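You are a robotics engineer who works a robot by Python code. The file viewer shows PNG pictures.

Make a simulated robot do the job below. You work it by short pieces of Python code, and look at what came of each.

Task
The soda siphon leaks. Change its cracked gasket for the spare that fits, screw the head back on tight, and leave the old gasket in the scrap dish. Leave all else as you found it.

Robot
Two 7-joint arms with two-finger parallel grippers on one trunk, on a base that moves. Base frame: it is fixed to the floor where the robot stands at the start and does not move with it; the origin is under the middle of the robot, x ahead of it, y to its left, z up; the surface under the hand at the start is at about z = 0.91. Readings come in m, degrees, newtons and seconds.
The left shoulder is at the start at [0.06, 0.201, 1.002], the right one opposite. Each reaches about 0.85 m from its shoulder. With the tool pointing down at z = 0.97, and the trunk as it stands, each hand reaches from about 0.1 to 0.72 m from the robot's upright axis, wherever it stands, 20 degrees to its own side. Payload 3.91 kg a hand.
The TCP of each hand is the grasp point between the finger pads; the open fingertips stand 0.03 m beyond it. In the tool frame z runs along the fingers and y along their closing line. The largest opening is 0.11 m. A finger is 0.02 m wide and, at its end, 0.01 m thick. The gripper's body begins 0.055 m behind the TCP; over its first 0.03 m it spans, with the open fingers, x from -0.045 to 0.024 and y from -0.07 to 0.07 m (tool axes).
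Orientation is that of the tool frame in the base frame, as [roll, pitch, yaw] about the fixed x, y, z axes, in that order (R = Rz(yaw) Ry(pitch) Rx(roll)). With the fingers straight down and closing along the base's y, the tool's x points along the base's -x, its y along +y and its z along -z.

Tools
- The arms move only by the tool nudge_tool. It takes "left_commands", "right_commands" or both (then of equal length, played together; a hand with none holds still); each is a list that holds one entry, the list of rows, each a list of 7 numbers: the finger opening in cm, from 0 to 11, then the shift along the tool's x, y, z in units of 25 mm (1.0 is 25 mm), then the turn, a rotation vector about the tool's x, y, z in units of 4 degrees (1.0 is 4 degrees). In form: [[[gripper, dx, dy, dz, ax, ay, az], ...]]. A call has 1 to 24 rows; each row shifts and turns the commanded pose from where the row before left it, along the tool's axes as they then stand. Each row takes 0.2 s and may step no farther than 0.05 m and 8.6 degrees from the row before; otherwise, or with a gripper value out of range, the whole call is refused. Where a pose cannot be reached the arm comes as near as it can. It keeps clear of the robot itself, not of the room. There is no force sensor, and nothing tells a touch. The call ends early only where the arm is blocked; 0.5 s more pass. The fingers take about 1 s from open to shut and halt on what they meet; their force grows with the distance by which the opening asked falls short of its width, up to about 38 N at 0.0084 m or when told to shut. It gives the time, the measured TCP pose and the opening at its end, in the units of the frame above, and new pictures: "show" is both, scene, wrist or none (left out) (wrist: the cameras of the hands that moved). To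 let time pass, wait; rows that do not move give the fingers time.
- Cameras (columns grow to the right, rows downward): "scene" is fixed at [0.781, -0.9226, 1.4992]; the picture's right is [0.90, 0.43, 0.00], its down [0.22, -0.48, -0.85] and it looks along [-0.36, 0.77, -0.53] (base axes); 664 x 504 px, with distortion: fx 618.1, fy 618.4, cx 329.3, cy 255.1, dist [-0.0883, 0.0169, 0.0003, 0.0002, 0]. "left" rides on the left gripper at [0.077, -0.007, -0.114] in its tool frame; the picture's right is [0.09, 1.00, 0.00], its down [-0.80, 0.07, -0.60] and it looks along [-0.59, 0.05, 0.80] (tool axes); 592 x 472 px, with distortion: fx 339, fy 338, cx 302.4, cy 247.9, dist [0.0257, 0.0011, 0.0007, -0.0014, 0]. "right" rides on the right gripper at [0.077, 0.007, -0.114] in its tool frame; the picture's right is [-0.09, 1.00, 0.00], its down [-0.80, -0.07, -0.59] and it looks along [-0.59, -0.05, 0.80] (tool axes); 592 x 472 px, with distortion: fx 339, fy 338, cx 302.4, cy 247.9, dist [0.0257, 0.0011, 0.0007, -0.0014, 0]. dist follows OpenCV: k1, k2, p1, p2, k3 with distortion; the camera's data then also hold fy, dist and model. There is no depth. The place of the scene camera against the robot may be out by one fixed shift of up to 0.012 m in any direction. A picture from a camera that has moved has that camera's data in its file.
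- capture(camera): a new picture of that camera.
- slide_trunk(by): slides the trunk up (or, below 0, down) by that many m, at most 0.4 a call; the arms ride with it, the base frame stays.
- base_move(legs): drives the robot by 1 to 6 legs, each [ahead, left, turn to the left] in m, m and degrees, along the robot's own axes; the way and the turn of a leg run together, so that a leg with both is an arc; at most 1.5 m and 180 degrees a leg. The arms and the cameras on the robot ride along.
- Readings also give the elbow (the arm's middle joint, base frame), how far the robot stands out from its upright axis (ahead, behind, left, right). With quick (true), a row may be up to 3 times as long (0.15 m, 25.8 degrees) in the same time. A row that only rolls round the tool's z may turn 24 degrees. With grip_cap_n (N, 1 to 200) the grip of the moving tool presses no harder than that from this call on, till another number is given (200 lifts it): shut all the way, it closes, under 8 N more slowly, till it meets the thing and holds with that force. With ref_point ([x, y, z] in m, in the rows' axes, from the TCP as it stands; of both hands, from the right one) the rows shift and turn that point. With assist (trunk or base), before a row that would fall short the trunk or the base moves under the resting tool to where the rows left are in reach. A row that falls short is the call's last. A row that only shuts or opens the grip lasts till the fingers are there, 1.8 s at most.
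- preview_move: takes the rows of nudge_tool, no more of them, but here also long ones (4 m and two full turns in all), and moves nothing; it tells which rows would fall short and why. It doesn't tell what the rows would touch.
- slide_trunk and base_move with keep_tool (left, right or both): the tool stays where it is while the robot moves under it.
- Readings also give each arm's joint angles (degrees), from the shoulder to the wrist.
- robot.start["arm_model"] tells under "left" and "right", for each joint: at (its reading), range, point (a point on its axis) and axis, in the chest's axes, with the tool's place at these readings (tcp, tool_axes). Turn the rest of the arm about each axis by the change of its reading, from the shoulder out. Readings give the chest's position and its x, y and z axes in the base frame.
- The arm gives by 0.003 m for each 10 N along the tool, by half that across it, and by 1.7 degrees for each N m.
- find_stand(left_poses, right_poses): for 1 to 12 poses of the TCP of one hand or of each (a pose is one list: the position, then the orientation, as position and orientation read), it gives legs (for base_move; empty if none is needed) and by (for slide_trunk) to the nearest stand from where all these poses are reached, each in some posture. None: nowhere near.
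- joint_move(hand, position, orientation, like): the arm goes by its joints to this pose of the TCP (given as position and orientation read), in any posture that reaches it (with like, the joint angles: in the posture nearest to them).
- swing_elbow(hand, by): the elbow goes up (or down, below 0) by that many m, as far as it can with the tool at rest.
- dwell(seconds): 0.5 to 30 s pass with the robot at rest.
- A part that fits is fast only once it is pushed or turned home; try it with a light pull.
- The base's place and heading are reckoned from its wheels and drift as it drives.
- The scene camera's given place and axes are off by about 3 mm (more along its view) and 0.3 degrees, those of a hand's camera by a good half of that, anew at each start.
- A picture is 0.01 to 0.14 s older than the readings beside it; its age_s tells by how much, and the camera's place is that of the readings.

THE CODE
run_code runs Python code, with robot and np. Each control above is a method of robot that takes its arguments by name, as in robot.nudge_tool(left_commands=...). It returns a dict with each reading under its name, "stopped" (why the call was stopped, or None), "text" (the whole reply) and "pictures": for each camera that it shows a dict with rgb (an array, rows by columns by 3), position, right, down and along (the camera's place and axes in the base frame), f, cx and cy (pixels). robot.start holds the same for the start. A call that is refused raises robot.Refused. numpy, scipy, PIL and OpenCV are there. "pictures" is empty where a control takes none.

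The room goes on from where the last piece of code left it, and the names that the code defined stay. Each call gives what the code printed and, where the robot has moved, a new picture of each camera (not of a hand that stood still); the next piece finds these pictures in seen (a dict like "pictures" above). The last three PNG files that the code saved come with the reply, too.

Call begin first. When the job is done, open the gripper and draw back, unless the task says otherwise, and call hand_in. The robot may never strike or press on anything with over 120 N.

Request:
begin()

```text
The code runs in /workdir/runs/start0.
time: 0.0
left_position: [0.3771, -0.0087, 1.1968]
left_orientation: [179.9, 0.0, 180.0]
left_finger_gap: 0.1101
left_joint angles: [-45.8, 25.9, 1.3, 64.1, -14.6, 104.6, 45.1]
left_elbow: [0.1628, 0.2071, 1.3247]
right_position: [0.3181, -0.3916, 1.2465]
right_orientation: [179.9, 0.1, 179.8]
right_finger_gap: 0.1101
right_joint angles: [30.1, -3.1, 22.5, 64.3, -20.5, 114.3, -16.8]
right_elbow: [0.0434, -0.3084, 1.3203]
trunk travel left (down, up): [-0.446, 0.144]
robot x, y, heading: [0.0003, -0.0004, 0.1]
stands out: [0.43, 0.287, 0.298, 0.462]
chest position: [0.0017, -0.0012, 1.0016]
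chest axes: [[1.0, 0.0, -0.0012], [0.0, 1.0, 0.0008], [0.0012, -0.0008, 1.0]]
at 0 s; pictures: scene, right, left
```

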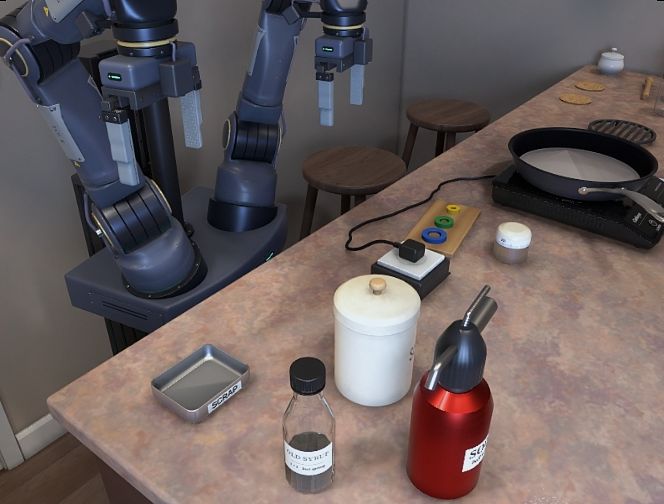

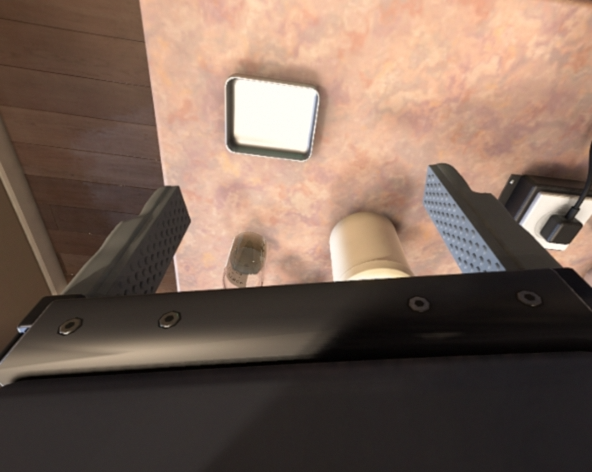

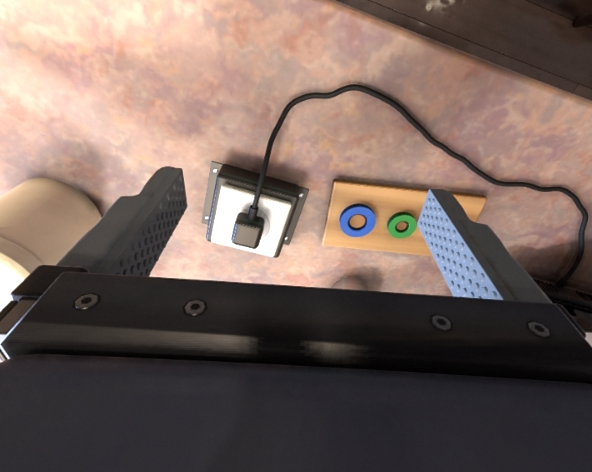

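```python
import pprint
print(robot.start.keys())
pprint.pprint({k:v for k,v in robot.start.items() if k not in('pictures','text')})
for c,p in robot.start['pictures'].items():
    print(c,{k:v for k,v in p.items() if k!='rgb'})
from PIL import Image
im=Image.fromarray(robot.start['pictures']['scene']['rgb'])
im.crop((380,260,530,504)).resize((750,1220),Image.LANCZOS).save('a.png')
im.resize((1328,1008),Image.LANCZOS).save('b.png')
print([m for m in dir(robot) if not m.startswith('_')])
```

```text
dict_keys(['stopped', 'text', 'time', 'left_position', 'left_orientation', 'left_finger_gap', 'left_joint angles', 'left_elbow', 'right_position', 'right_orientation', 'right_finger_gap', 'right_joint angles', 'right_elbow', 'trunk travel left (down, up)', 'robot x, y, heading', 'stands out', 'chest position', 'chest axes', 'pictures', 'arm_model'])
{'arm_model': {'left': {'at': [-45.77,
                               25.88,
                               1.25,
                               64.05,
                               -14.56,
                               104.56,
                               45.09],
                        'axis': [[-0.0011, 0.3437, 0.9391],
                                 [0.7169, 0.655, -0.2389],
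                                 [-0.3034, -0.0155, -0.9528],
                                 [0.7304, 0.6384, -0.2429],
                                 [-0.683, 0.6852, -0.2529],
                                 [0.7082, 0.706, 0.0003],
                                 [-0.0013, 0.0009, 1.0]],
                        'point': [[0.059, 0.1469, -0.151],
                                  [0.0588, 0.2023, 0.0001],
                                  [0.0896, 0.2038, 0.0967],
                                  [0.1614, 0.2075, 0.3222],
                                  [0.2296, 0.1391, 0.3474],
                                  [0.3745, -0.0063, 0.4011],
                                  [0.3745, -0.0064, 0.3311]],
                        'range': [[-129.0, 129.0],
                                  [-84.0, 118.0],
                                  [-147.0, 147.0],
                                  [2.0, 152.0],
                                  [-164.0, 164.0],
                                  [-115.0, 115.0],
                                  [-172.0, 172.0]],
                        'slides': [False,
                                   False,
                                   False,
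                                   False,
                                   False,
                                   False,
                                   False],
                        'tcp': [0.3747, -0.0065, 0.1961],
                        'tool_axes': [[-1.0, 0.0, -0.0013],
                                      [0.0, 1.0, -0.0009],
                                      [0.0013, -0.0009, -1.0]]},
               'right': {'at': [30.11,
                                -3.11,
                                22.46,
                                64.28,
                                -20.54,
                                114.3,
                                -16.76],
                         'axis': [[0.0011, 0.3421, -0.9397],
                                  [0.5013, 0.8129, 0.2965],
                                  [-0.0481, -0.316, 0.9475],
                                  [0.1331, 0.9381, 0.3196],
                                  [0.871, -0.2647, 0.414],
                                  [0.2906, 0.9568, 0.0002],
                                  [0.0026, -0.0005, -1.0]],
                         'point': [[0.059, -0.1455, -0.1508],
                                   [0.0588, -0.2006, 0.0005],
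                                   [0.054, -0.2326, 0.0965],
                                   [0.0426, -0.3074, 0.3207],
                                   [0.1295, -0.3338, 0.3621],
                                   [0.3143, -0.3899, 0.4499],
                                   [0.3145, -0.39, 0.3799]],
                         'range': [[-129.0, 129.0],
                                   [-84.0, 118.0],
                                   [-147.0, 147.0],
                                   [2.0, 152.0],
                                   [-164.0, 164.0],
                                   [-115.0, 115.0],
                                   [-172.0, 172.0]],
                         'slides': [False,
                                    False,
                                    False,
                                    False,
                                    False,
                                    False,
                                    False],
                         'tcp': [0.3149, -0.3901, 0.2449],
                         'tool_axes': [[-1.0, 0.0023, -0.0026],
                                       [0.0023, 1.0, -0.0005],
                                       [0.0026, -0.0005, -1.0]]}},
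 'chest axes': [[1.0, 0.0, -0.0012],
                [0.0, 1.0, 0.0008],
                [0.0012, -0.0008, 1.0]],
 'chest position': [0.0017, -0.0012, 1.0016],
 'left_elbow': [0.1628, 0.2071, 1.3247],
 'left_finger_gap': 0.1101,
 'left_joint angles': [-45.8, 25.9, 1.3, 64.1, -14.6, 104.6, 45.1],
 'left_orientation': [179.9, 0.0, 180.0],
 'left_position': [0.3771, -0.0087, 1.1968],
 'right_elbow': [0.0434, -0.3084, 1.3203],
 'right_finger_gap': 0.1101,
 'right_joint angles': [30.1, -3.1, 22.5, 64.3, -20.5, 114.3, -16.8],
 'right_orientation': [179.9, 0.1, 179.8],
 'right_position': [0.3181, -0.3916, 1.2465],
 'robot x, y, heading': [0.0003, -0.0004, 0.1],
 'stands out': [0.43, 0.287, 0.298, 0.462],
 'stopped': None,
 'time': 0.0,
 'trunk travel left (down, up)': [-0.446, 0.144]}
scene {'position': array([ 0.781 , -0.9226,  1.4992]), 'right': array([0.9048, 0.4259, 0.    ]), 'down': array([ 0.2243, -0.4764, -0.8501]), 'along': array([-0.3621,  0.7691, -0.5266]), 'f': 618.1, 'cx': 329.3, 'cy': 255.1, 'fy': 618.4, 'dist': array([-0.0883,  0.0169,  0.0003,  0.0002,  0.    ]), 'model': 'radial', 'age_s': 0.109}
right {'position': array([ 0.2415, -0.3848,  1.3585]), 'right': array([ 9.130e-02,  9.958e-01, -7.000e-04]), 'down': array([ 0.8007, -0.073 ,  0.5946]), 'along': array([ 0.5921, -0.0549, -0.804 ]), 'f': 339.0, 'cx': 302.4, 'cy': 247.9, 'fy': 338.0, 'dist': array([ 0.0257,  0.0011,  0.0007, -0.0014,  0.    ]), 'model': 'radial', 'age_s': 0.103}
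left {'position': array([ 0.3002, -0.0152,  1.3112]), 'right': array([-8.700e-02,  9.962e-01,  5.000e-04]), 'down': array([0.801 , 0.0696, 0.5945]), 'along': array([ 0.5922,  0.0521, -0.8041]), 'f': 339.0, 'cx': 302.4, 'cy': 247.9, 'fy': 338.0, 'dist': array([ 0.0257,  0.0011,  0.0007, -0.0014,  0.    ]), 'model': 'radial', 'age_s': 0.088}
['Refused', 'start']
at 0 s; pictures: a.png, b.png
```

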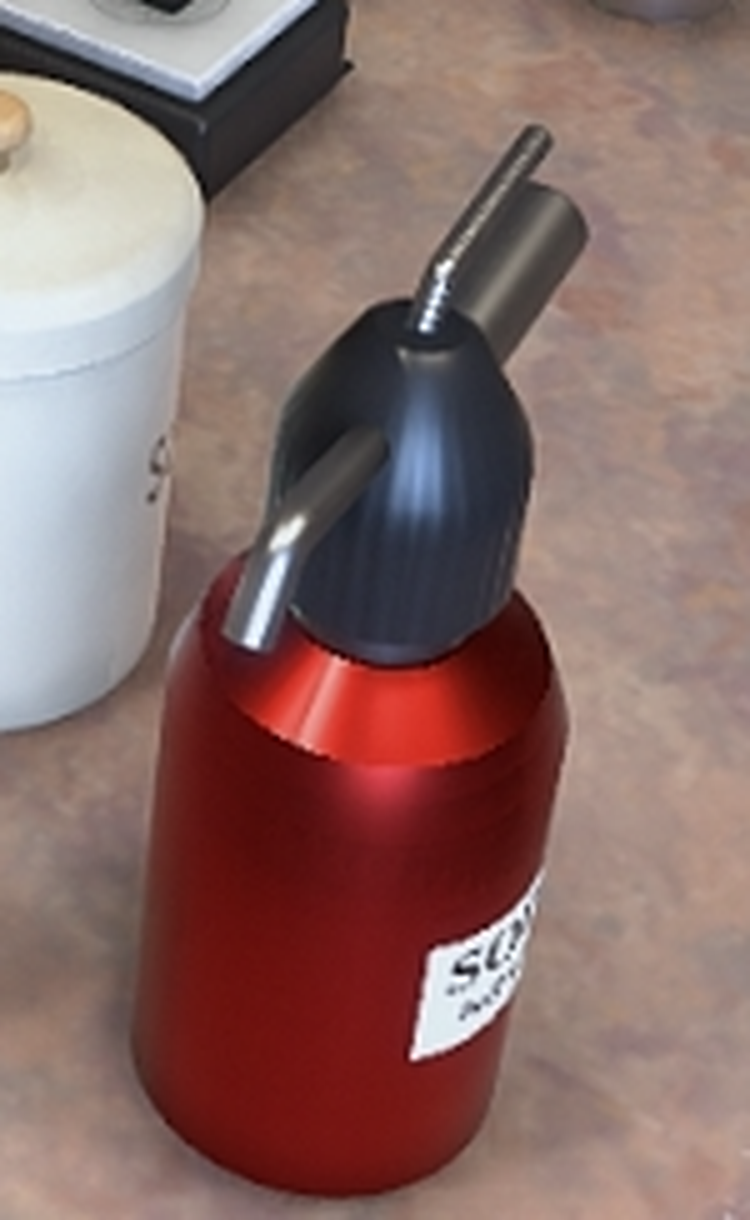

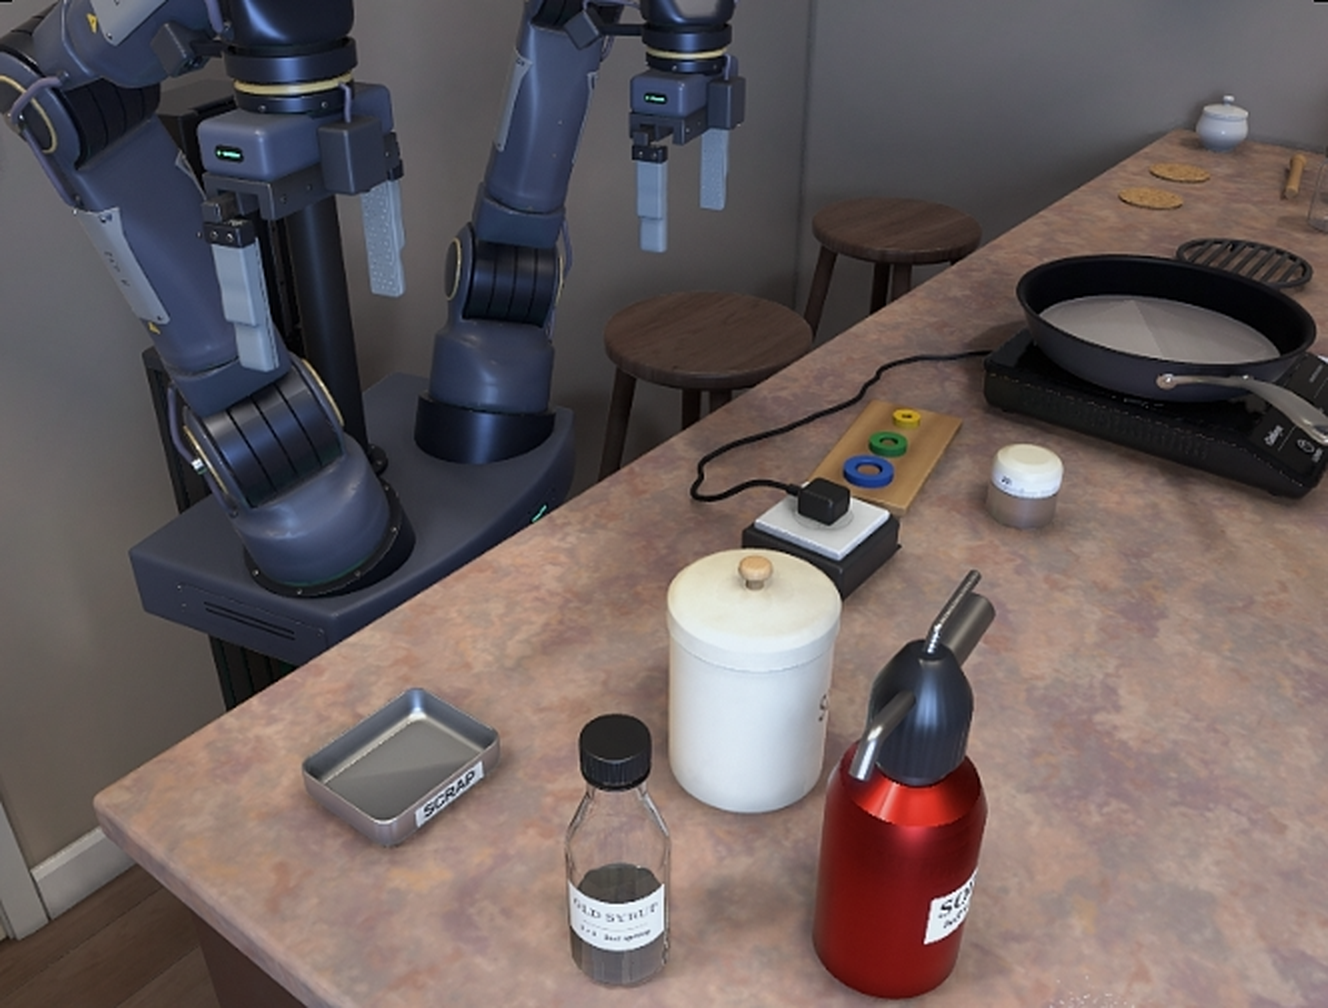

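```python
import cv2, numpy as np
from scipy.spatial.transform import Rotation as Rot
np.set_printoptions(precision=4,suppress=True)
def K(p): return np.array([[p['f'],0,p['cx']],[0,p.get('fy',p['f']),p['cy']],[0,0,1]])
def ray(p,u,v):
    n=cv2.undistortPoints(np.array([[[u,v]]],float),K(p),np.array(p['dist'],float))[0,0]
    d=np.array(p['right'])*n[0]+np.array(p['down'])*n[1]+np.array(p['along'])
    return np.array(p['position']),d/np.linalg.norm(d)
def onz(p,u,v,z):
    o,d=ray(p,u,v); return o+d*(z-o[2])/d[2]
def proj(p,X):
    X=np.atleast_2d(np.array(X,float))-p['position']
    C=np.c_[X@p['right'],X@p['down'],X@p['along']]
    return cv2.projectPoints(C,np.zeros(3),np.zeros(3),K(p),np.array(p['dist'],float))[0][:,0]
def tri(obs):
    A=np.zeros((3,3));b=np.zeros(3);rs=[]
    for p,u,v in obs:
        o,d=ray(p,u,v);M=np.eye(3)-np.outer(d,d);A+=M;b+=M@o;rs.append((o,M))
    X=np.linalg.solve(A,b)
    return X,[round(float(np.linalg.norm(M@(X-o))),4) for o,M in rs]
def crop(p,box,s,name):
    im=Image.fromarray(p['rgb'] if isinstance(p,dict) else p).crop(box)
    im.resize((int(im.width*s),int(im.height*s)),Image.LANCZOS).save(name)
S0=robot.start['pictures']['scene'];R0=robot.start['pictures']['right'];L0=robot.start['pictures']['left']
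print('blue',tri([(S0,434,235),(L0,357,219)]))
print('green',tri([(S0,444,221),(L0,402,225)]))
print('yellow',onz(S0,453,208,0.92))
print('dish',tri([(S0,201,377),(R0,272,117)]))
for n,(u,v) in dict(siphon_bottom_front=(447,498),can_front=(372,405),syrup_front=(309,492),corner=(47,400),edge=(330,225),edge2=(590,65),c2=(152,503),jar=(510,263)).items():
    print(n,onz(S0,u,v,0.91))
```

```text
blue (array([0.5313, 0.0779, 0.9189]), [0.0027, 0.0027])
green (array([0.5337, 0.1395, 0.9202]), [0.0038, 0.0038])
yellow [0.5332 0.1956 0.92  ]
dish (array([ 0.3583, -0.434 ,  0.9191]), [0.0002, 0.0002])
siphon_bottom_front [ 0.7147 -0.4727  0.91  ]
can_front [ 0.5846 -0.3745  0.91  ]
syrup_front [ 0.571  -0.5304  0.91  ]
corner [ 0.191 -0.555  0.91 ]
edge [0.3293 0.0401 0.91  ]
edge2 [0.6857 1.5889 0.91  ]
c2 [ 0.4203 -0.62    0.91  ]
jar [0.6793 0.0512 0.91  ]
at 0 s; pictures: none, as the robot has not moved
```

```python
ST={'last':robot.start,'grip':{'left':11.0,'right':11.0}}
def upd(r):
    ST['last']=r
    if r.get('stopped'): print('STOPPED:',r['stopped'])
    return r
def pose(h,r=None):
    r=r or ST['last']
    return np.array(r[h+'_position'],float),Rot.from_euler('xyz',r[h+'_orientation'],degrees=True).as_matrix()
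def eul(R): return Rot.from_matrix(R).as_euler('xyz',degrees=True)
def Rz(a): return Rot.from_euler('z',a,degrees=True).as_matrix()
def Ry(a): return Rot.from_euler('y',a,degrees=True).as_matrix()
def Rx(a): return Rot.from_euler('x',a,degrees=True).as_matrix()
DOWN=np.diag([-1.,1,-1])
def down(yaw=0,tilt=0):
    # yaw about base z; tilt>0 swings the fingers toward 'ahead' (90 = level, camera below?)
    return Rz(yaw)@Ry(-tilt)@DOWN
def mkrows(p0,R0,wps,g,step=0.03,ang=6.0):
    rows=[]
    for p1,R1 in wps:
        p1=np.array(p1,float)
        rv=Rot.from_matrix(R0.T@R1).as_rotvec()
        n=max(1,int(np.ceil(max(np.linalg.norm(p1-p0)/step,np.degrees(np.linalg.norm(rv))/ang)-1e-9)))
        dR=Rot.from_rotvec(rv/n).as_matrix(); R=R0.copy()
        for i in range(n):
            d=R.T@((p1-p0)/n)
            rows.append([float(g)]+list(map(float,d/0.025))+list(map(float,np.degrees(rv/n)/4)))
            R=R@dR
        p0,R0=p1,R1
    return rows
def status(h=None):
    r=ST['last']
    for k in ([h] if h else ['left','right']):
        print(k,'pos',np.array(r[k+'_position']),'ori',r[k+'_orientation'],'gap',r[k+'_finger_gap'],'q',r[k+'_joint angles'],'elb',r[k+'_elbow'])
    print('t',r['time'],'base',r['robot x, y, heading'],'chest',r['chest position'])
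def send(h,rows,**kw):
    r=None
    for i in range(0,len(rows),24):
        r=upd(robot.nudge_tool(**{h+'_commands':[rows[i:i+24]]},**kw))
        if r['stopped']: break
    return r
def path(h,wps,g=None,step=0.03,ang=6.0,**kw):
    if g is None: g=ST['grip'][h]
    ST['grip'][h]=g
    p0,R0=pose(h)
    wps=[(p,R0 if R is None else R) for p,R in wps]
    r=send(h,mkrows(p0,R0,wps,g,step,ang),**kw)
    p,R=pose(h)
    print(h,'at',p,'err mm',np.round((p-wps[-1][0])*1000,1),'ang err',round(np.degrees(Rot.from_matrix(R.T@wps[-1][1]).magnitude()),2),'gap',r[h+'_finger_gap'],'q',r[h+'_joint angles'])
    return r
def go(h,p,R=None,**kw): return path(h,[(p,R)],**kw)
def prev(h,wps):
    p0,R0=pose(h)
    rows=mkrows(p0,R0,wps,ST['grip'][h],10,170)
    r=robot.preview_move(**{h+'_commands':[rows]}); print(r['text']); return r
def cap(c):
    r=robot.capture(camera=c); return r['pictures'][c]
print(down(0,30))
print('skirting',onz(R0,35,250,0.0),onz(R0,5,170,0))
prev('right',[([0.50,-0.42,1.33],down(0,0))])
prev('right',[([0.55,-0.42,1.33],down(0,0))])
prev('right',[([0.60,-0.42,1.33],down(0,15))])
# siphon heights
c=np.array([0.708,-0.43])
for z in np.arange(0.91,1.22,0.02): print(round(z,2),proj(S0,[c[0],c[1],z]))
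```

```text
[[-0.866  0.     0.5  ]
 [ 0.     1.     0.   ]
 [-0.5    0.    -0.866]]
skirting [ 1.1346 -1.7875  0.    ] [ 0.724  -1.6762  0.    ]
right hand would fall short: row 1 (row 1: joint 6 at its end (1 is at the shoulder); short by 0.162 m and 1.0 degrees; no clear posture reaches the last pose from here; with assist the robot looks for a place from which the rows are in reach)
right hand would fall short: row 1 (row 1: joint 1, 6 at its end (1 is at the shoulder); short by 0.201 m and 1.0 degrees; no clear posture reaches the last pose from here; with assist the robot looks for a place from which the rows are in reach)
right hand would fall short: row 1 (row 1: joint 6 at its end (1 is at the shoulder); short by 0.208 m and 10.0 degrees; no clear posture reaches the last pose from here; it does with the base 0.212 m ahead and -0.212 to the left; with assist the robot looks for a place from which the rows are in reach)
0.91 [[451.8009 468.102 ]]
0.93 [[453.7494 456.7662]]
0.95 [[455.7533 445.0519]]
0.97 [[457.8144 432.9423]]
0.99 [[459.9346 420.4194]]
1.01 [[462.116  407.4646]]
1.03 [[464.3606 394.0583]]
1.05 [[466.6704 380.1799]]
1.07 [[469.0475 365.8081]]
1.09 [[471.4941 350.9203]]
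1.11 [[474.0121 335.4932]]
1.13 [[476.6039 319.5023]]
1.15 [[479.2713 302.9223]]
1.17 [[482.0166 285.7267]]
1.19 [[484.8416 267.8882]]
1.21 [[487.7484 249.3785]]
at 0 s; pictures: scene
```

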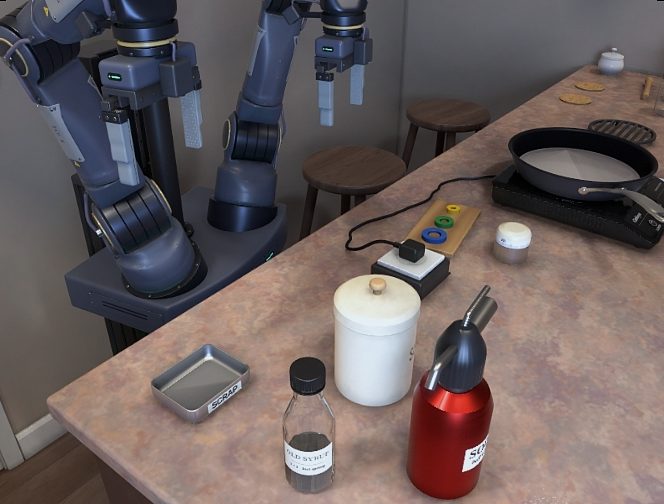

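```python
r=upd(robot.slide_trunk(by=0.14)); status(); print(r['trunk travel left (down, up)'], r['stands out'])
AM=robot.start['arm_model']
def fk(h,q,full=False):
    m=AM[h];R=np.eye(3);t=np.zeros(3);pts=[];axs=[]
    for i in range(7):
        a=np.array(m['axis'][i]);a=a/np.linalg.norm(a);p=np.array(m['point'][i])
        pts.append(R@p+t);axs.append(R@a)
        Ri=Rot.from_rotvec(a*np.radians(q[i]-m['at'][i])).as_matrix()
        t=R@(p-Ri@p)+t;R=R@Ri
    P=R@np.array(m['tcp'])+t;RR=R@np.array(m['tool_axes']).T
    return (P,RR,np.array(pts),np.array(axs)) if full else (P,RR)
def chest(r=None):
    r=r or ST['last']; return np.array(r['chest position']),np.array(r['chest axes']).T
def ik(h,p,R,q0,ch=None,margin=3,it=80):
    cp,cR=ch or chest()
    p=cR.T@(np.array(p)-cp);R=cR.T@R
    lo,hi=np.array(AM[h]['range']).T;lo=lo+margin;hi=hi-margin
    q=np.clip(np.array(q0,float),lo,hi)
    for k in range(it):
        P,RR,pts,axs=fk(h,q,True)
        e=np.r_[p-P,0.3*Rot.from_matrix(R@RR.T).as_rotvec()]
        if np.linalg.norm(e)<2e-4: break
        J=np.vstack([np.cross(axs,P-pts).T,0.3*axs.T])
        act=np.ones(7)
        for _ in range(3):
            Ja=J*act
            dq=np.degrees(Ja.T@np.linalg.solve(Ja@Ja.T+1e-4*np.eye(6),e))
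            bad=((q<=lo+1e-6)&(dq<0))|((q>=hi-1e-6)&(dq>0))
            if not bad.any(): break
            act[bad]=0
        dq*=min(1,15/max(1e-9,np.abs(dq).max()))
        q=np.clip(q+dq,lo,hi)
    return q,np.linalg.norm(e),cp+cR@pts[3]
for h in('left','right'):
    cp,cR=chest();P,RR=fk(h,ST['last'][h+'_joint angles']);print(cp+cR@P,pose(h)[0])
prev('right',[([0.53,-0.41,1.29],down(0,28))])
```

```text
left pos [ 0.3779 -0.0082  1.3364] ori [179.8, 0.0, 180.0] gap 0.1101 q [-45.7, 26.0, 1.3, 63.9, -14.6, 104.6, 45.1] elb [0.1653, 0.2069, 1.4619]
right pos [ 0.3175 -0.3921  1.3854] ori [179.9, 0.0, 179.8] gap 0.1101 q [30.4, -3.1, 22.7, 64.2, -20.5, 114.4, -16.8] elb [0.0438, -0.31, 1.4609]
t 2.3 base [0.0003, -0.0004, 0.1] chest [0.0008, -0.0006, 1.1415]
[-0.586, 0.004] [0.431, 0.287, 0.298, 0.462]
[ 0.3764 -0.0075  1.3371] [ 0.3779 -0.0082  1.3364]
[ 0.3157 -0.391   1.3859] [ 0.3175 -0.3921  1.3854]
every row is in reach
at 2 s; pictures: scene, right, left
```

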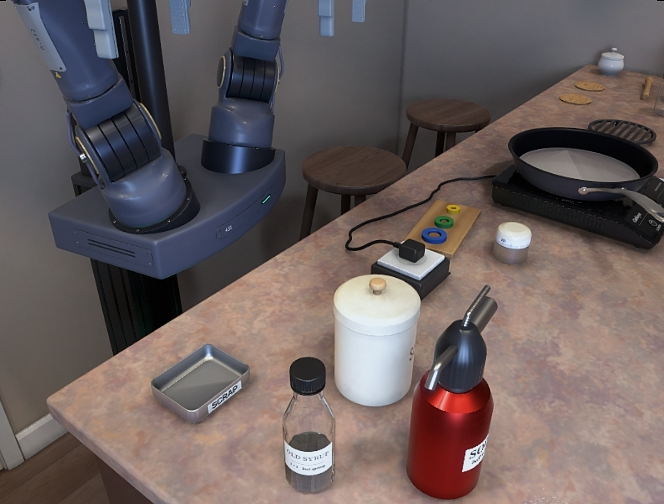

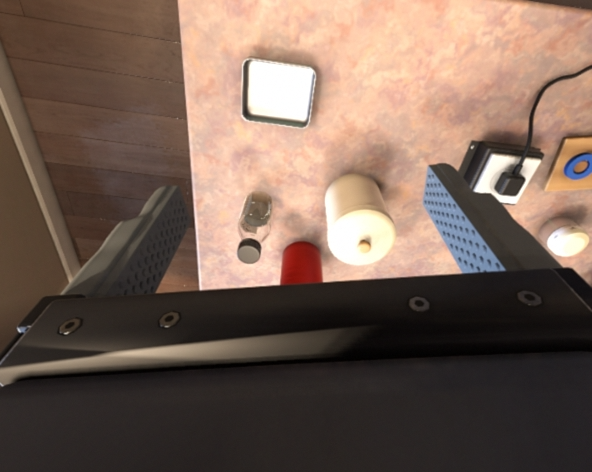

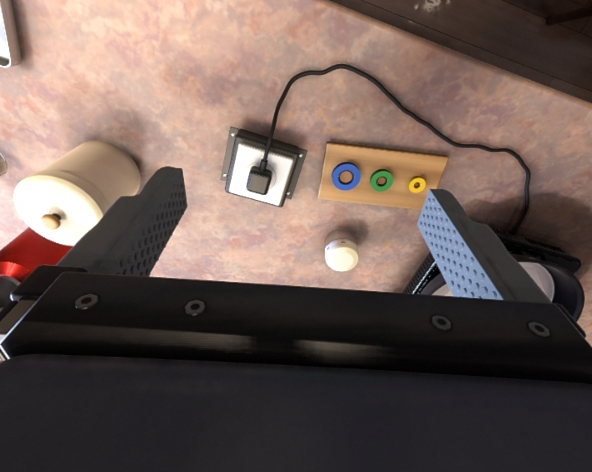

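```python
R1=seen['right'];L1=seen['left']
go('right',[0.55,-0.42,1.26],down(0,32))
```

```text
right at [ 0.5485 -0.4199  1.2627] err mm [-1.5  0.1  2.7] ang err 0.1 gap 0.1101 q [30.2, 14.3, 20.0, 71.9, -17.2, 59.2, -14.0]
at 5 s; pictures: scene, right
```

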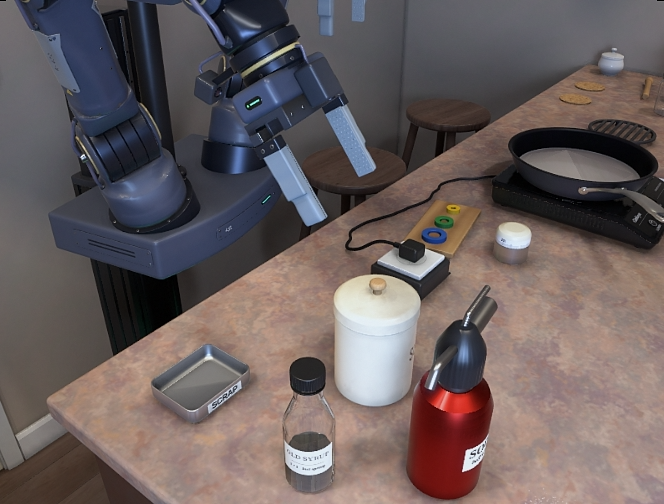

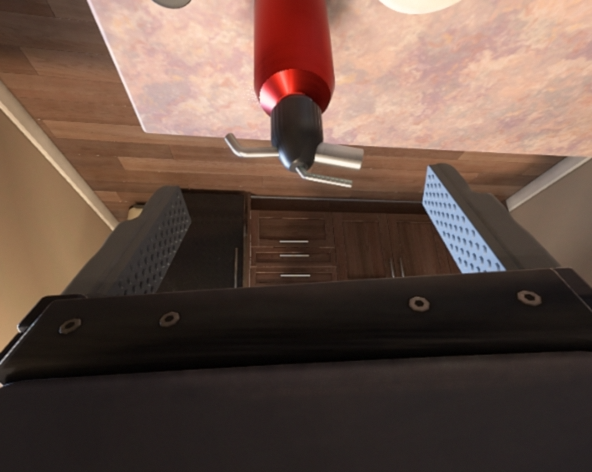

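```python
R2=seen['right'];S2=seen['scene']
crop(R2,(210,0,390,200),6,'a.png')
crop(S2,(400,270,520,420),8,'b.png')
print(R2['position'])
print('far corner',onz(R2,143,131,0.91),onz(R2,590,155,0.91),onz(R2,87,0,0.91))
```

```text
[ 0.4231 -0.4126  1.3189]
far corner [ 0.8657 -0.6963  0.91  ] [1.0521 0.1493 0.91  ] [ 0.6614 -0.6503  0.91  ]
at 5 s; pictures: a.png, b.png
```

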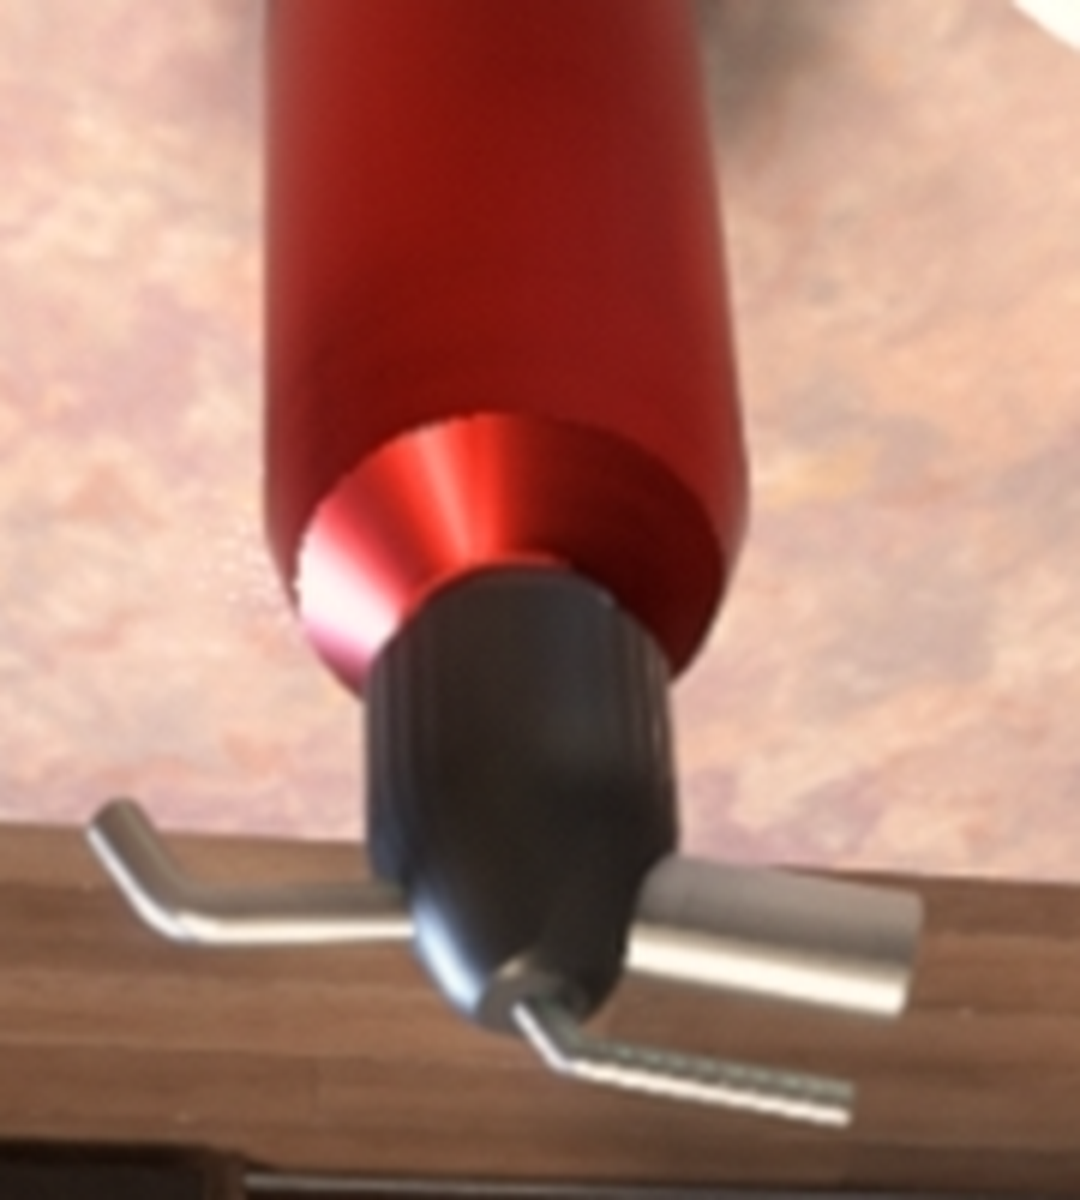

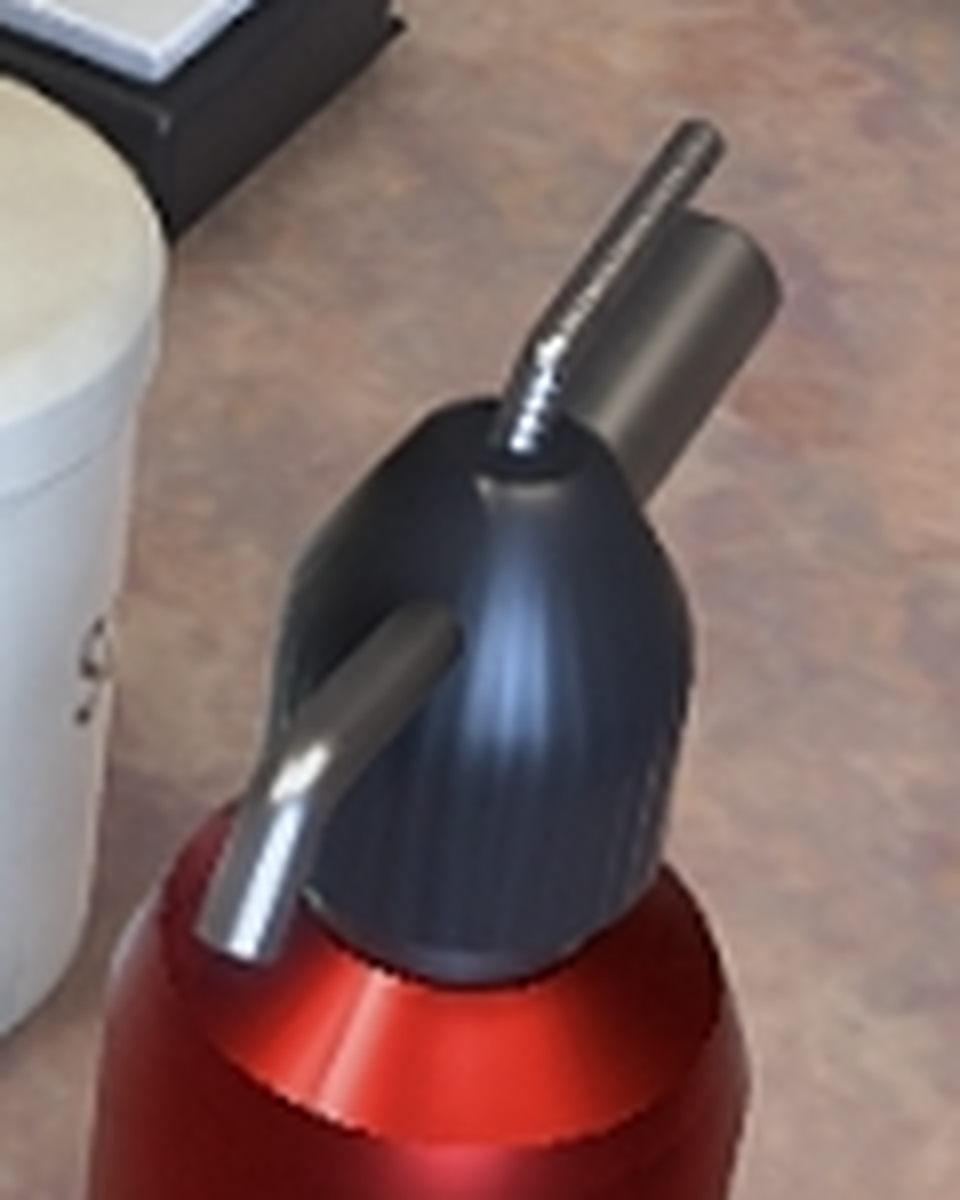

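```python
def cp(box,s,X,Y): return (box[0]+X/s-0.5,box[1]+Y/s-0.5)
a=lambda X,Y:(R2,)+cp((210,0),6,X,Y)
b=lambda X,Y:(S2,)+cp((400,270),8,X,Y)
for n,o in dict(top=[a(535,1000),b(520,438)],levertip=[a(852,1102),b(703,137)],leverknee=[a(575,1052),b(548,355)],spouttip=[a(108,815),b(232,942)],spoutknee=[a(187,915),b(295,775)],cart=[a(912,955),b(722,265)]).items():
    print(n,tri(o))
def tangent_r(p,uv1,uv2,c):
    out=[]
    for uv in (uv1,uv2):
        o,d=ray(p,*uv); n=np.array([-d[1],d[0]]);n/=np.linalg.norm(n)
        t=((c-o[:2])@d[:2])/(d[:2]@d[:2])
        out.append((round(float((o[:2]-c)@n),4),round(float(o[2]+t*d[2]),4)))
    return out
c=np.array([0.695,-0.435])
print('head R2',tangent_r(R2,a(367,780)[1:],a(677,780)[1:],c))
print('body R2',tangent_r(R2,a(265,400)[1:],a(741,400)[1:],c))
print('body R2',tangent_r(R2,a(265,50)[1:],a(702,50)[1:],c))
print('head S2',tangent_r(S2,b(272,700)[1:],b(690,700)[1:],c))
print('body S2',tangent_r(S2,b(92,1150)[1:],b(750,1100)[1:],c))
```

```text
top (array([ 0.6981, -0.4292,  1.1222]), [0.0021, 0.0021])
levertip (array([ 0.7074, -0.3797,  1.1398]), [0.0027, 0.0027])
leverknee (array([ 0.6992, -0.4235,  1.1317]), [0.0024, 0.0024])
spouttip (array([ 0.6849, -0.4961,  1.0896]), [0.0016, 0.0016])
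spoutknee (array([ 0.6877, -0.4841,  1.1077]), [0.0024, 0.0024])
cart (array([ 0.7105, -0.3663,  1.1109]), [0.0021, 0.0021])
head R2 [(-0.0188, 1.0824), (0.0327, 1.0867)]
body R2 [(-0.0357, 1.0001), (0.0497, 1.0085)]
body R2 [(-0.0357, 0.9084), (0.0495, 0.9178)]
head S2 [(0.0232, 1.0769), (-0.0284, 1.0887)]
body S2 [(0.0402, 0.9929), (-0.0453, 1.0254)]
at 5 s; pictures: none, as the robot has not moved
```

```python
crop(S2,(0,330,230,504),5,'a.png')
e0=onz(S2,47,400,0.91);e1=onz(S2,590,65,0.91);ed=(e1-e0)/np.linalg.norm(e1-e0);en=np.array([ed[1],-ed[0],0]);print(ed,en)
print('edge from wrist',onz(L1,335,0,0.91),onz(L1,591,99,0.91),onz(R1,470,0,0.91))
for sb in (0,0.02,0.04):
  for uv in ((100,460),(112,503)):
    o,d=ray(S2,*uv);t=((e0+sb*ed-o)@ed)/(d@ed);X=o+t*d;print(sb,X,(X-e0)@en)
SC=np.array([0.696,-0.428])
for yaw in (79,-101):
    r=robot.find_stand(right_poses=[[*SC,1.09,*eul(down(yaw))],[*SC,1.20,*eul(down(yaw))]]);print(r['text'])
```

```text
[0.2248 0.9744 0.    ] [ 0.9744 -0.2248  0.    ]
edge from wrist [0.3001 0.0282 0.91  ] [0.3864 0.4222 0.91  ] [ 0.2692 -0.1528  0.91  ]
0 [ 0.2972 -0.5795  0.8731] 0.10896918579326606
0 [ 0.292  -0.5783  0.7807] 0.1036436979943851
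0.02 [ 0.2543 -0.5491  0.8175] 0.060325865026341054
0.02 [ 0.2487 -0.5478  0.717 ] 0.054528135395513176
0.04 [ 0.2114 -0.5186  0.762 ] 0.01168254425941626
0.04 [ 0.2053 -0.5172  0.6533] 0.005412572796641431
legs: [[0.375, -0.9, 0.0], [0.0, 0.0, 90.0]]
by: 0.0
legs: [[0.375, -0.9, 0.0], [0.0, 0.0, 90.0]]
by: 0.0
at 5 s; pictures: scene, a.png
```

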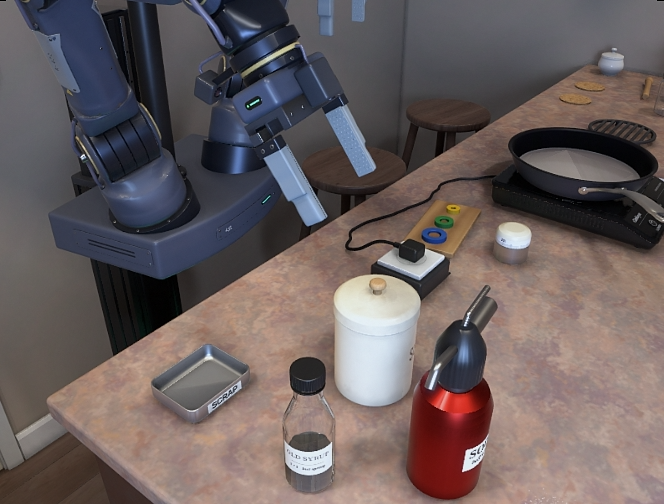

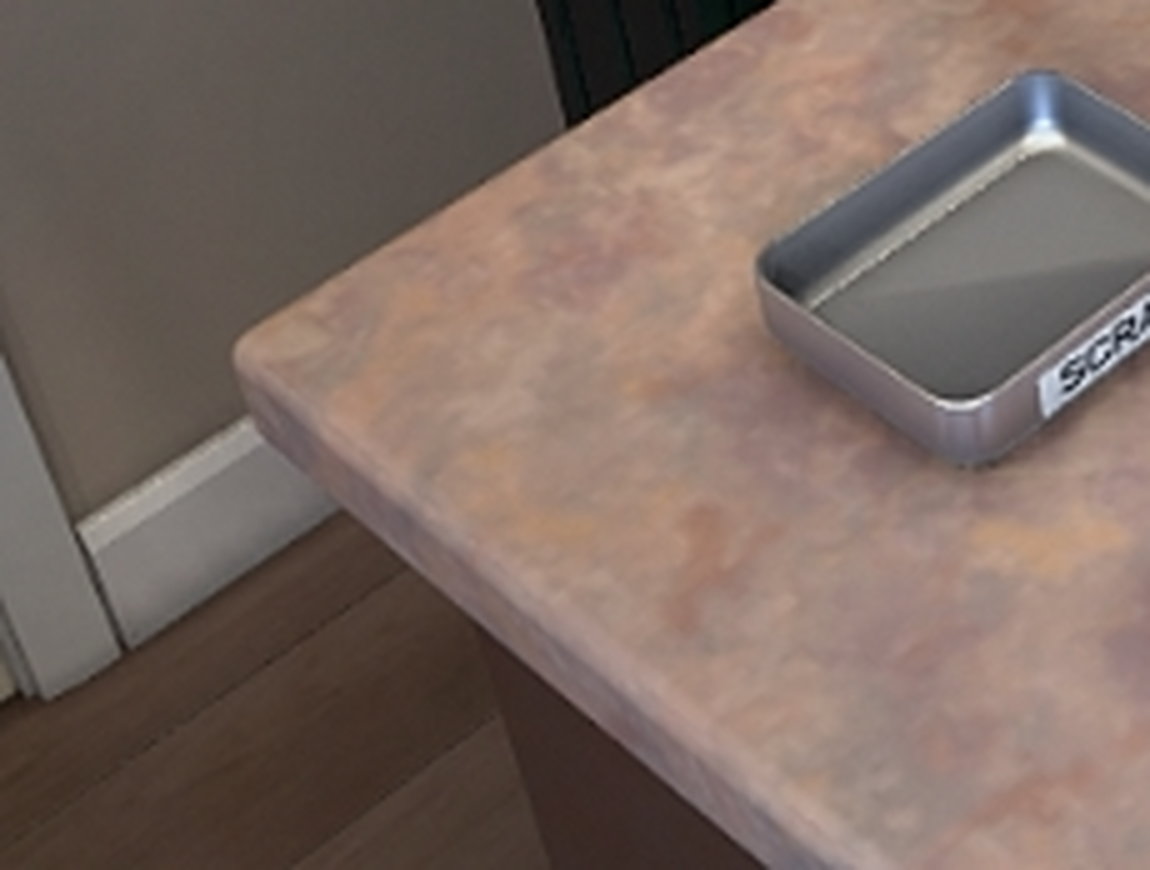

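```python
q0=ST['last']['left_joint angles']
for yaw in (60,120,-60,-120):
    print(yaw,ik('left',[0.22,0.0,1.25],down(yaw),q0))
```

```text
60 (array([-62.7747,   7.6503,  -1.2237, 102.9476,  -9.2723,  87.2082,
       123.4415]), np.float64(9.537562286753952e-05), array([0.0808, 0.2788, 1.4702]))
120 (array([-118.7397,   16.5621,  -68.5211,  102.9581,    2.3803,   86.288 ,
        168.4963]), np.float64(0.00013029555972345582), array([0.0139, 0.2332, 1.4751]))
-60 (array([-48.4056,   7.8827,  14.7516, 102.9492, -10.8795,  87.5757,
         5.5415]), np.float64(3.052128416263824e-05), array([0.091 , 0.2838, 1.4682]))
-120 (array([-41.3718,   8.2182,  22.6257, 102.9437, -11.7355,  87.799 ,
       -53.3603]), np.float64(6.451312810563428e-07), array([0.0965, 0.2862, 1.467 ]))
at 5 s; pictures: none, as the robot has not moved
```

```python
path('left',[([0.30,0.0,1.27],down(-60)),([0.22,-0.02,1.25],down(-150))],ang=8)
```

```text
left at [ 0.2183 -0.0173  1.2503] err mm [-1.7  2.7  0.3] ang err 0.1 gap 0.1101 q [-39.0, 11.3, 28.2, 101.0, -12.9, 87.9, -79.8]
at 10 s; pictures: scene, left
```

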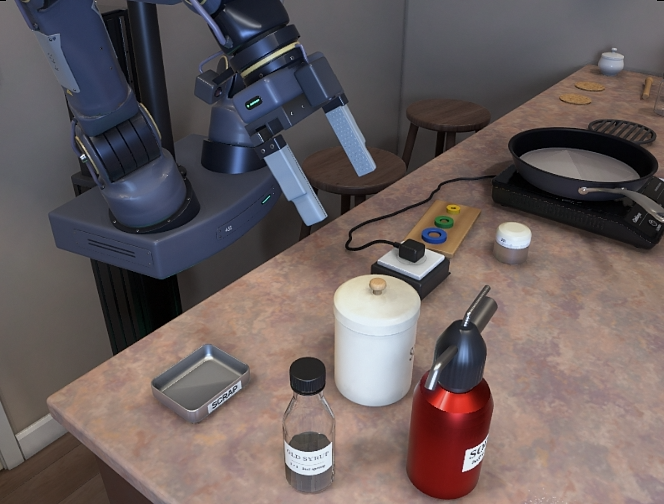

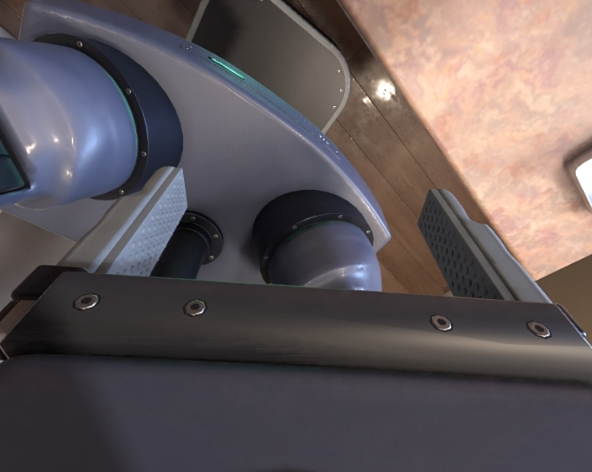

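```python
L2=seen['left'];crop(L2,(170,0,460,200),4,'a.png');print(L2['position'])
for z in (0.15,0.25,0.35):
    print(z,[onz(L2,u,v,z)[:2] for u,v in ((283,0),(335,47),(349,75),(345,105),(325,133),(205,0),(188,38))])
```

```text
[0.2821 0.0258 1.3649]
0.15 [array([0.2409, 0.0662]), array([ 0.2362, -0.1271]), array([ 0.2014, -0.2119]), array([ 0.1235, -0.2592]), array([ 0.0099, -0.2606]), array([0.1119, 0.2481]), array([-0.0023,  0.251 ])]
0.25 [array([0.2443, 0.0629]), array([ 0.24  , -0.1145]), array([ 0.2081, -0.1924]), array([ 0.1366, -0.2357]), array([ 0.0323, -0.2371]), array([0.1259, 0.2298]), array([0.0211, 0.2325])]
0.35 [array([0.2477, 0.0595]), array([ 0.2438, -0.102 ]), array([ 0.2147, -0.1728]), array([ 0.1496, -0.2123]), array([ 0.0547, -0.2135]), array([0.1399, 0.2115]), array([0.0445, 0.2139])]
at 10 s; pictures: a.png
```

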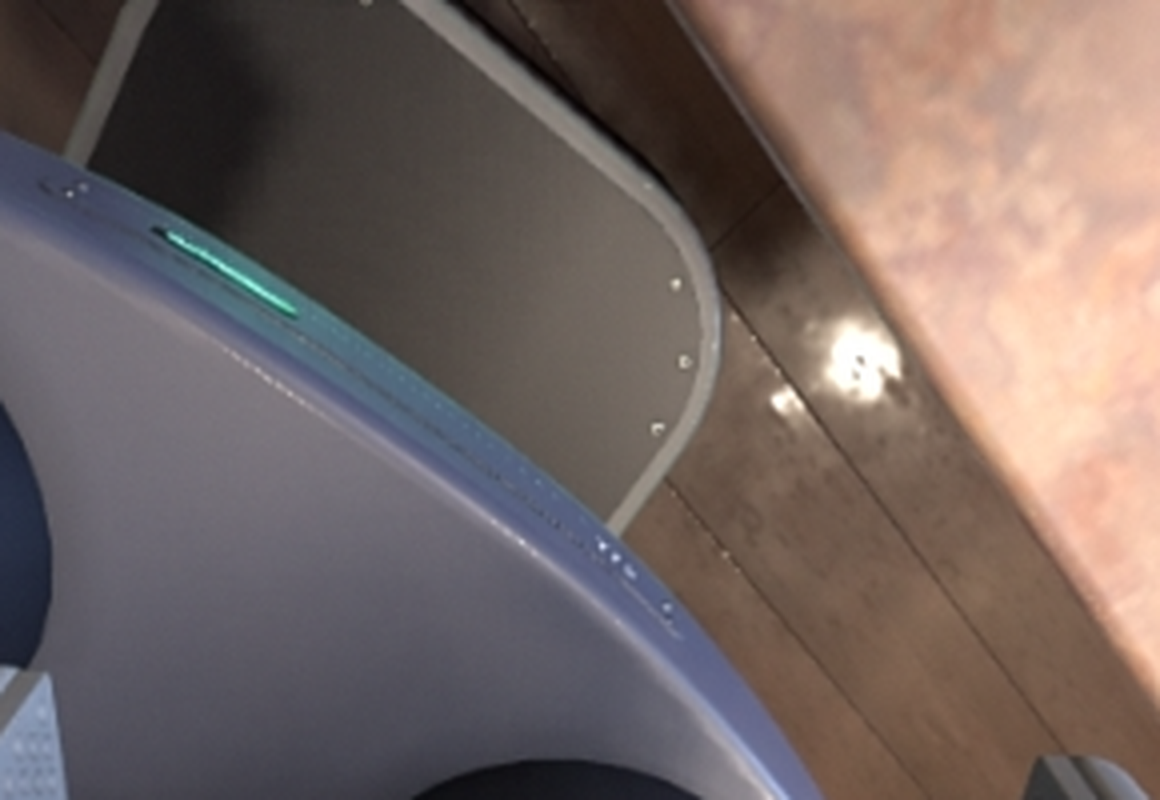

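```python
print('plate',onz(L2,389,236,0.96),onz(S2,157,243,0.96),onz(S2,48,213,0.96),'stool',onz(S2,353,168,0.65),'wall',onz(S2,30,455,0))
print(tri([(L2,389,236),(S2,157,243)]))
o,d=ray(S2,157,278);print('plate bottom',o+d*(-0.25-o[1])/d[1])
def chest_at(x,y,hd,z=1.1415): return (np.array([x,y,z]),Rz(hd))
W=np.array([0.402,-0.216])
for hd in (47,57):
  ch=chest_at(-0.079,-0.187,hd)
  for yaw in (79,-101):
    q=np.array([70,40,0,40,0,100,0.])
    q[6]=70 if yaw<0 else -90
    for p in ([*SC,1.20],[*SC,1.085],[*SC,1.12],[0.68,-0.25,1.13],[0.55,-0.19,1.13],[*W,1.085]):
        q,e,el=ik('right',p,down(yaw),q,ch);print(hd,yaw,np.round(p,3),np.round(q),round(e,4),el)
```

```text
plate [ 0.1264 -0.2351  0.96  ] [ 0.1247 -0.2257  0.96  ] [-0.1386 -0.2253  0.96  ] stool [0.0313 0.8582 0.65  ] wall [-0.5873 -0.1858 -0.    ]
(array([ 0.1291, -0.2315,  0.9647]), [0.0009, 0.0009])
plate bottom [ 0.134  -0.25    0.9048]
47 79 [ 0.696 -0.428  1.2  ] [ 57.  49.  67.   5. -77. 112. -90.] 0.0098 [ 0.4035 -0.369   1.2797]
47 79 [ 0.696 -0.428  1.085] [ 74.  53.  73.  32. -71.  99. -77.] 0.0 [ 0.3877 -0.4408  1.2432]
47 79 [ 0.696 -0.428  1.12 ] [ 70.  51.  72.  26. -72. 103. -80.] 0.0001 [ 0.3917 -0.4248  1.2553]
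47 79 [ 0.68 -0.25  1.13] [ 60.  50.  73.  43. -70. 102. -54.] 0.0 [ 0.404  -0.3805  1.2706]
47 79 [ 0.55 -0.19  1.13] [ 74.  39.  83.  82. -59.  93. -28.] 0.0 [ 0.3544 -0.4325  1.3163]
47 79 [ 0.402 -0.216  1.085] [104.  32. 104. 118. -52.  78. -15.] 0.0 [ 0.2677 -0.4904  1.3534]
47 -101 [ 0.696 -0.428  1.2  ] [ 57.  49.  67.   5. -77. 112.  90.] 0.0098 [ 0.4035 -0.369   1.2797]
47 -101 [ 0.696 -0.428  1.085] [ 74.  53.  73.  32. -71.  99. 103.] 0.0 [ 0.3879 -0.4407  1.2429]
47 -101 [ 0.696 -0.428  1.12 ] [ 70.  51.  72.  26. -72. 103. 100.] 0.0001 [ 0.3919 -0.4247  1.2551]
47 -101 [ 0.68 -0.25  1.13] [ 60.  50.  73.  43. -70. 102. 126.] 0.0 [ 0.4041 -0.3805  1.2703]
47 -101 [ 0.55 -0.19  1.13] [ 74.  40.  83.  82. -59.  94. 152.] 0.0 [ 0.3548 -0.4326  1.3157]
47 -101 [ 0.402 -0.216  1.085] [104.  32. 104. 118. -52.  78. 165.] 0.0 [ 0.2684 -0.4909  1.3523]
57 79 [ 0.696 -0.428  1.2  ] [ 73.  46.  64.   5. -68. 112. -94.] 0.0069 [ 0.4103 -0.3518  1.2822]
57 79 [ 0.696 -0.428  1.085] [ 91.  50.  69.  35. -62.  96. -80.] 0.0 [ 0.3855 -0.4217  1.2596]
57 79 [ 0.696 -0.428  1.12 ] [ 87.  48.  69.  29. -62. 100. -83.] 0.0001 [ 0.3895 -0.4082  1.2694]
57 79 [ 0.68 -0.25  1.13] [ 79.  43.  70.  49. -60.  97. -56.] 0.0 [ 0.3949 -0.3709  1.2968]
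57 79 [ 0.55 -0.19  1.13] [ 97.  29.  83.  87. -48.  84. -36.] 0.0 [ 0.3225 -0.4014  1.3652]
57 79 [ 0.402 -0.216  1.085] [126.  41. 118. 121. -56.  85. -15.] 0.0 [ 0.266  -0.4953  1.3195]
57 -101 [ 0.696 -0.428  1.2  ] [ 73.  46.  64.   5. -68. 112.  86.] 0.0069 [ 0.4103 -0.3518  1.2822]
57 -101 [ 0.696 -0.428  1.085] [ 91.  50.  69.  35. -62.  96. 100.] 0.0 [ 0.3856 -0.4217  1.2594]
57 -101 [ 0.696 -0.428  1.12 ] [ 87.  48.  69.  29. -62. 100.  97.] 0.0001 [ 0.3896 -0.4081  1.2692]
57 -101 [ 0.68 -0.25  1.13] [ 79.  43.  70.  49. -60.  97. 124.] 0.0 [ 0.395  -0.3709  1.2965]
57 -101 [ 0.55 -0.19  1.13] [ 97.  29.  83.  87. -48.  85. 144.] 0.0 [ 0.3229 -0.4018  1.3646]
57 -101 [ 0.402 -0.216  1.085] [126.  41. 118. 121. -56.  84. 165.] 0.0 [ 0.2659 -0.4951  1.32  ]
at 10 s; pictures: none, as the robot has not moved
```

```python
path('left',[([0.28,0.05,1.27],down(-80)),([0.30,0.18,1.28],down(0))],ang=8)
go('right',[0.42,-0.42,1.30],down(-20,10))
r=upd(robot.base_move(legs=[[-0.085,-0.187,0],[0,0,47]]));status();print(r['stands out'])
```

```text
left at [0.2999 0.1773 1.2777] err mm [-0.1 -2.7 -2.3] ang err 0.57 gap 0.1101 q [-22.3, -6.2, 7.0, 100.3, -16.5, 95.3, 29.3]
right at [ 0.4207 -0.4183  1.2995] err mm [ 0.7  1.7 -0.5] ang err 0.49 gap 0.1101 q [25.8, 5.1, 15.8, 71.7, -22.4, 89.1, 6.1]
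left pos [-0.0026  0.1488  1.2771] ori [-179.8, 0.1, -134.8] gap 0.1101 q [-22.3, -6.2, 7.1, 100.3, -16.5, 95.4, 29.2] elb [-0.3047, 0.0623, 1.4537]
right pos [ 0.5033 -0.1856  1.2999] ori [179.9, 10.0, -155.3] gap 0.1101 q [25.8, 5.1, 15.9, 71.6, -22.4, 89.1, 6.0] elb [0.208, -0.3556, 1.4539]
t 19.9 base [-0.0872, -0.1861, 45.1] chest [-0.0886, -0.1887, 1.1417]
[0.458, 0.287, 0.404, 0.487]
at 20 s; pictures: scene, right, left
```

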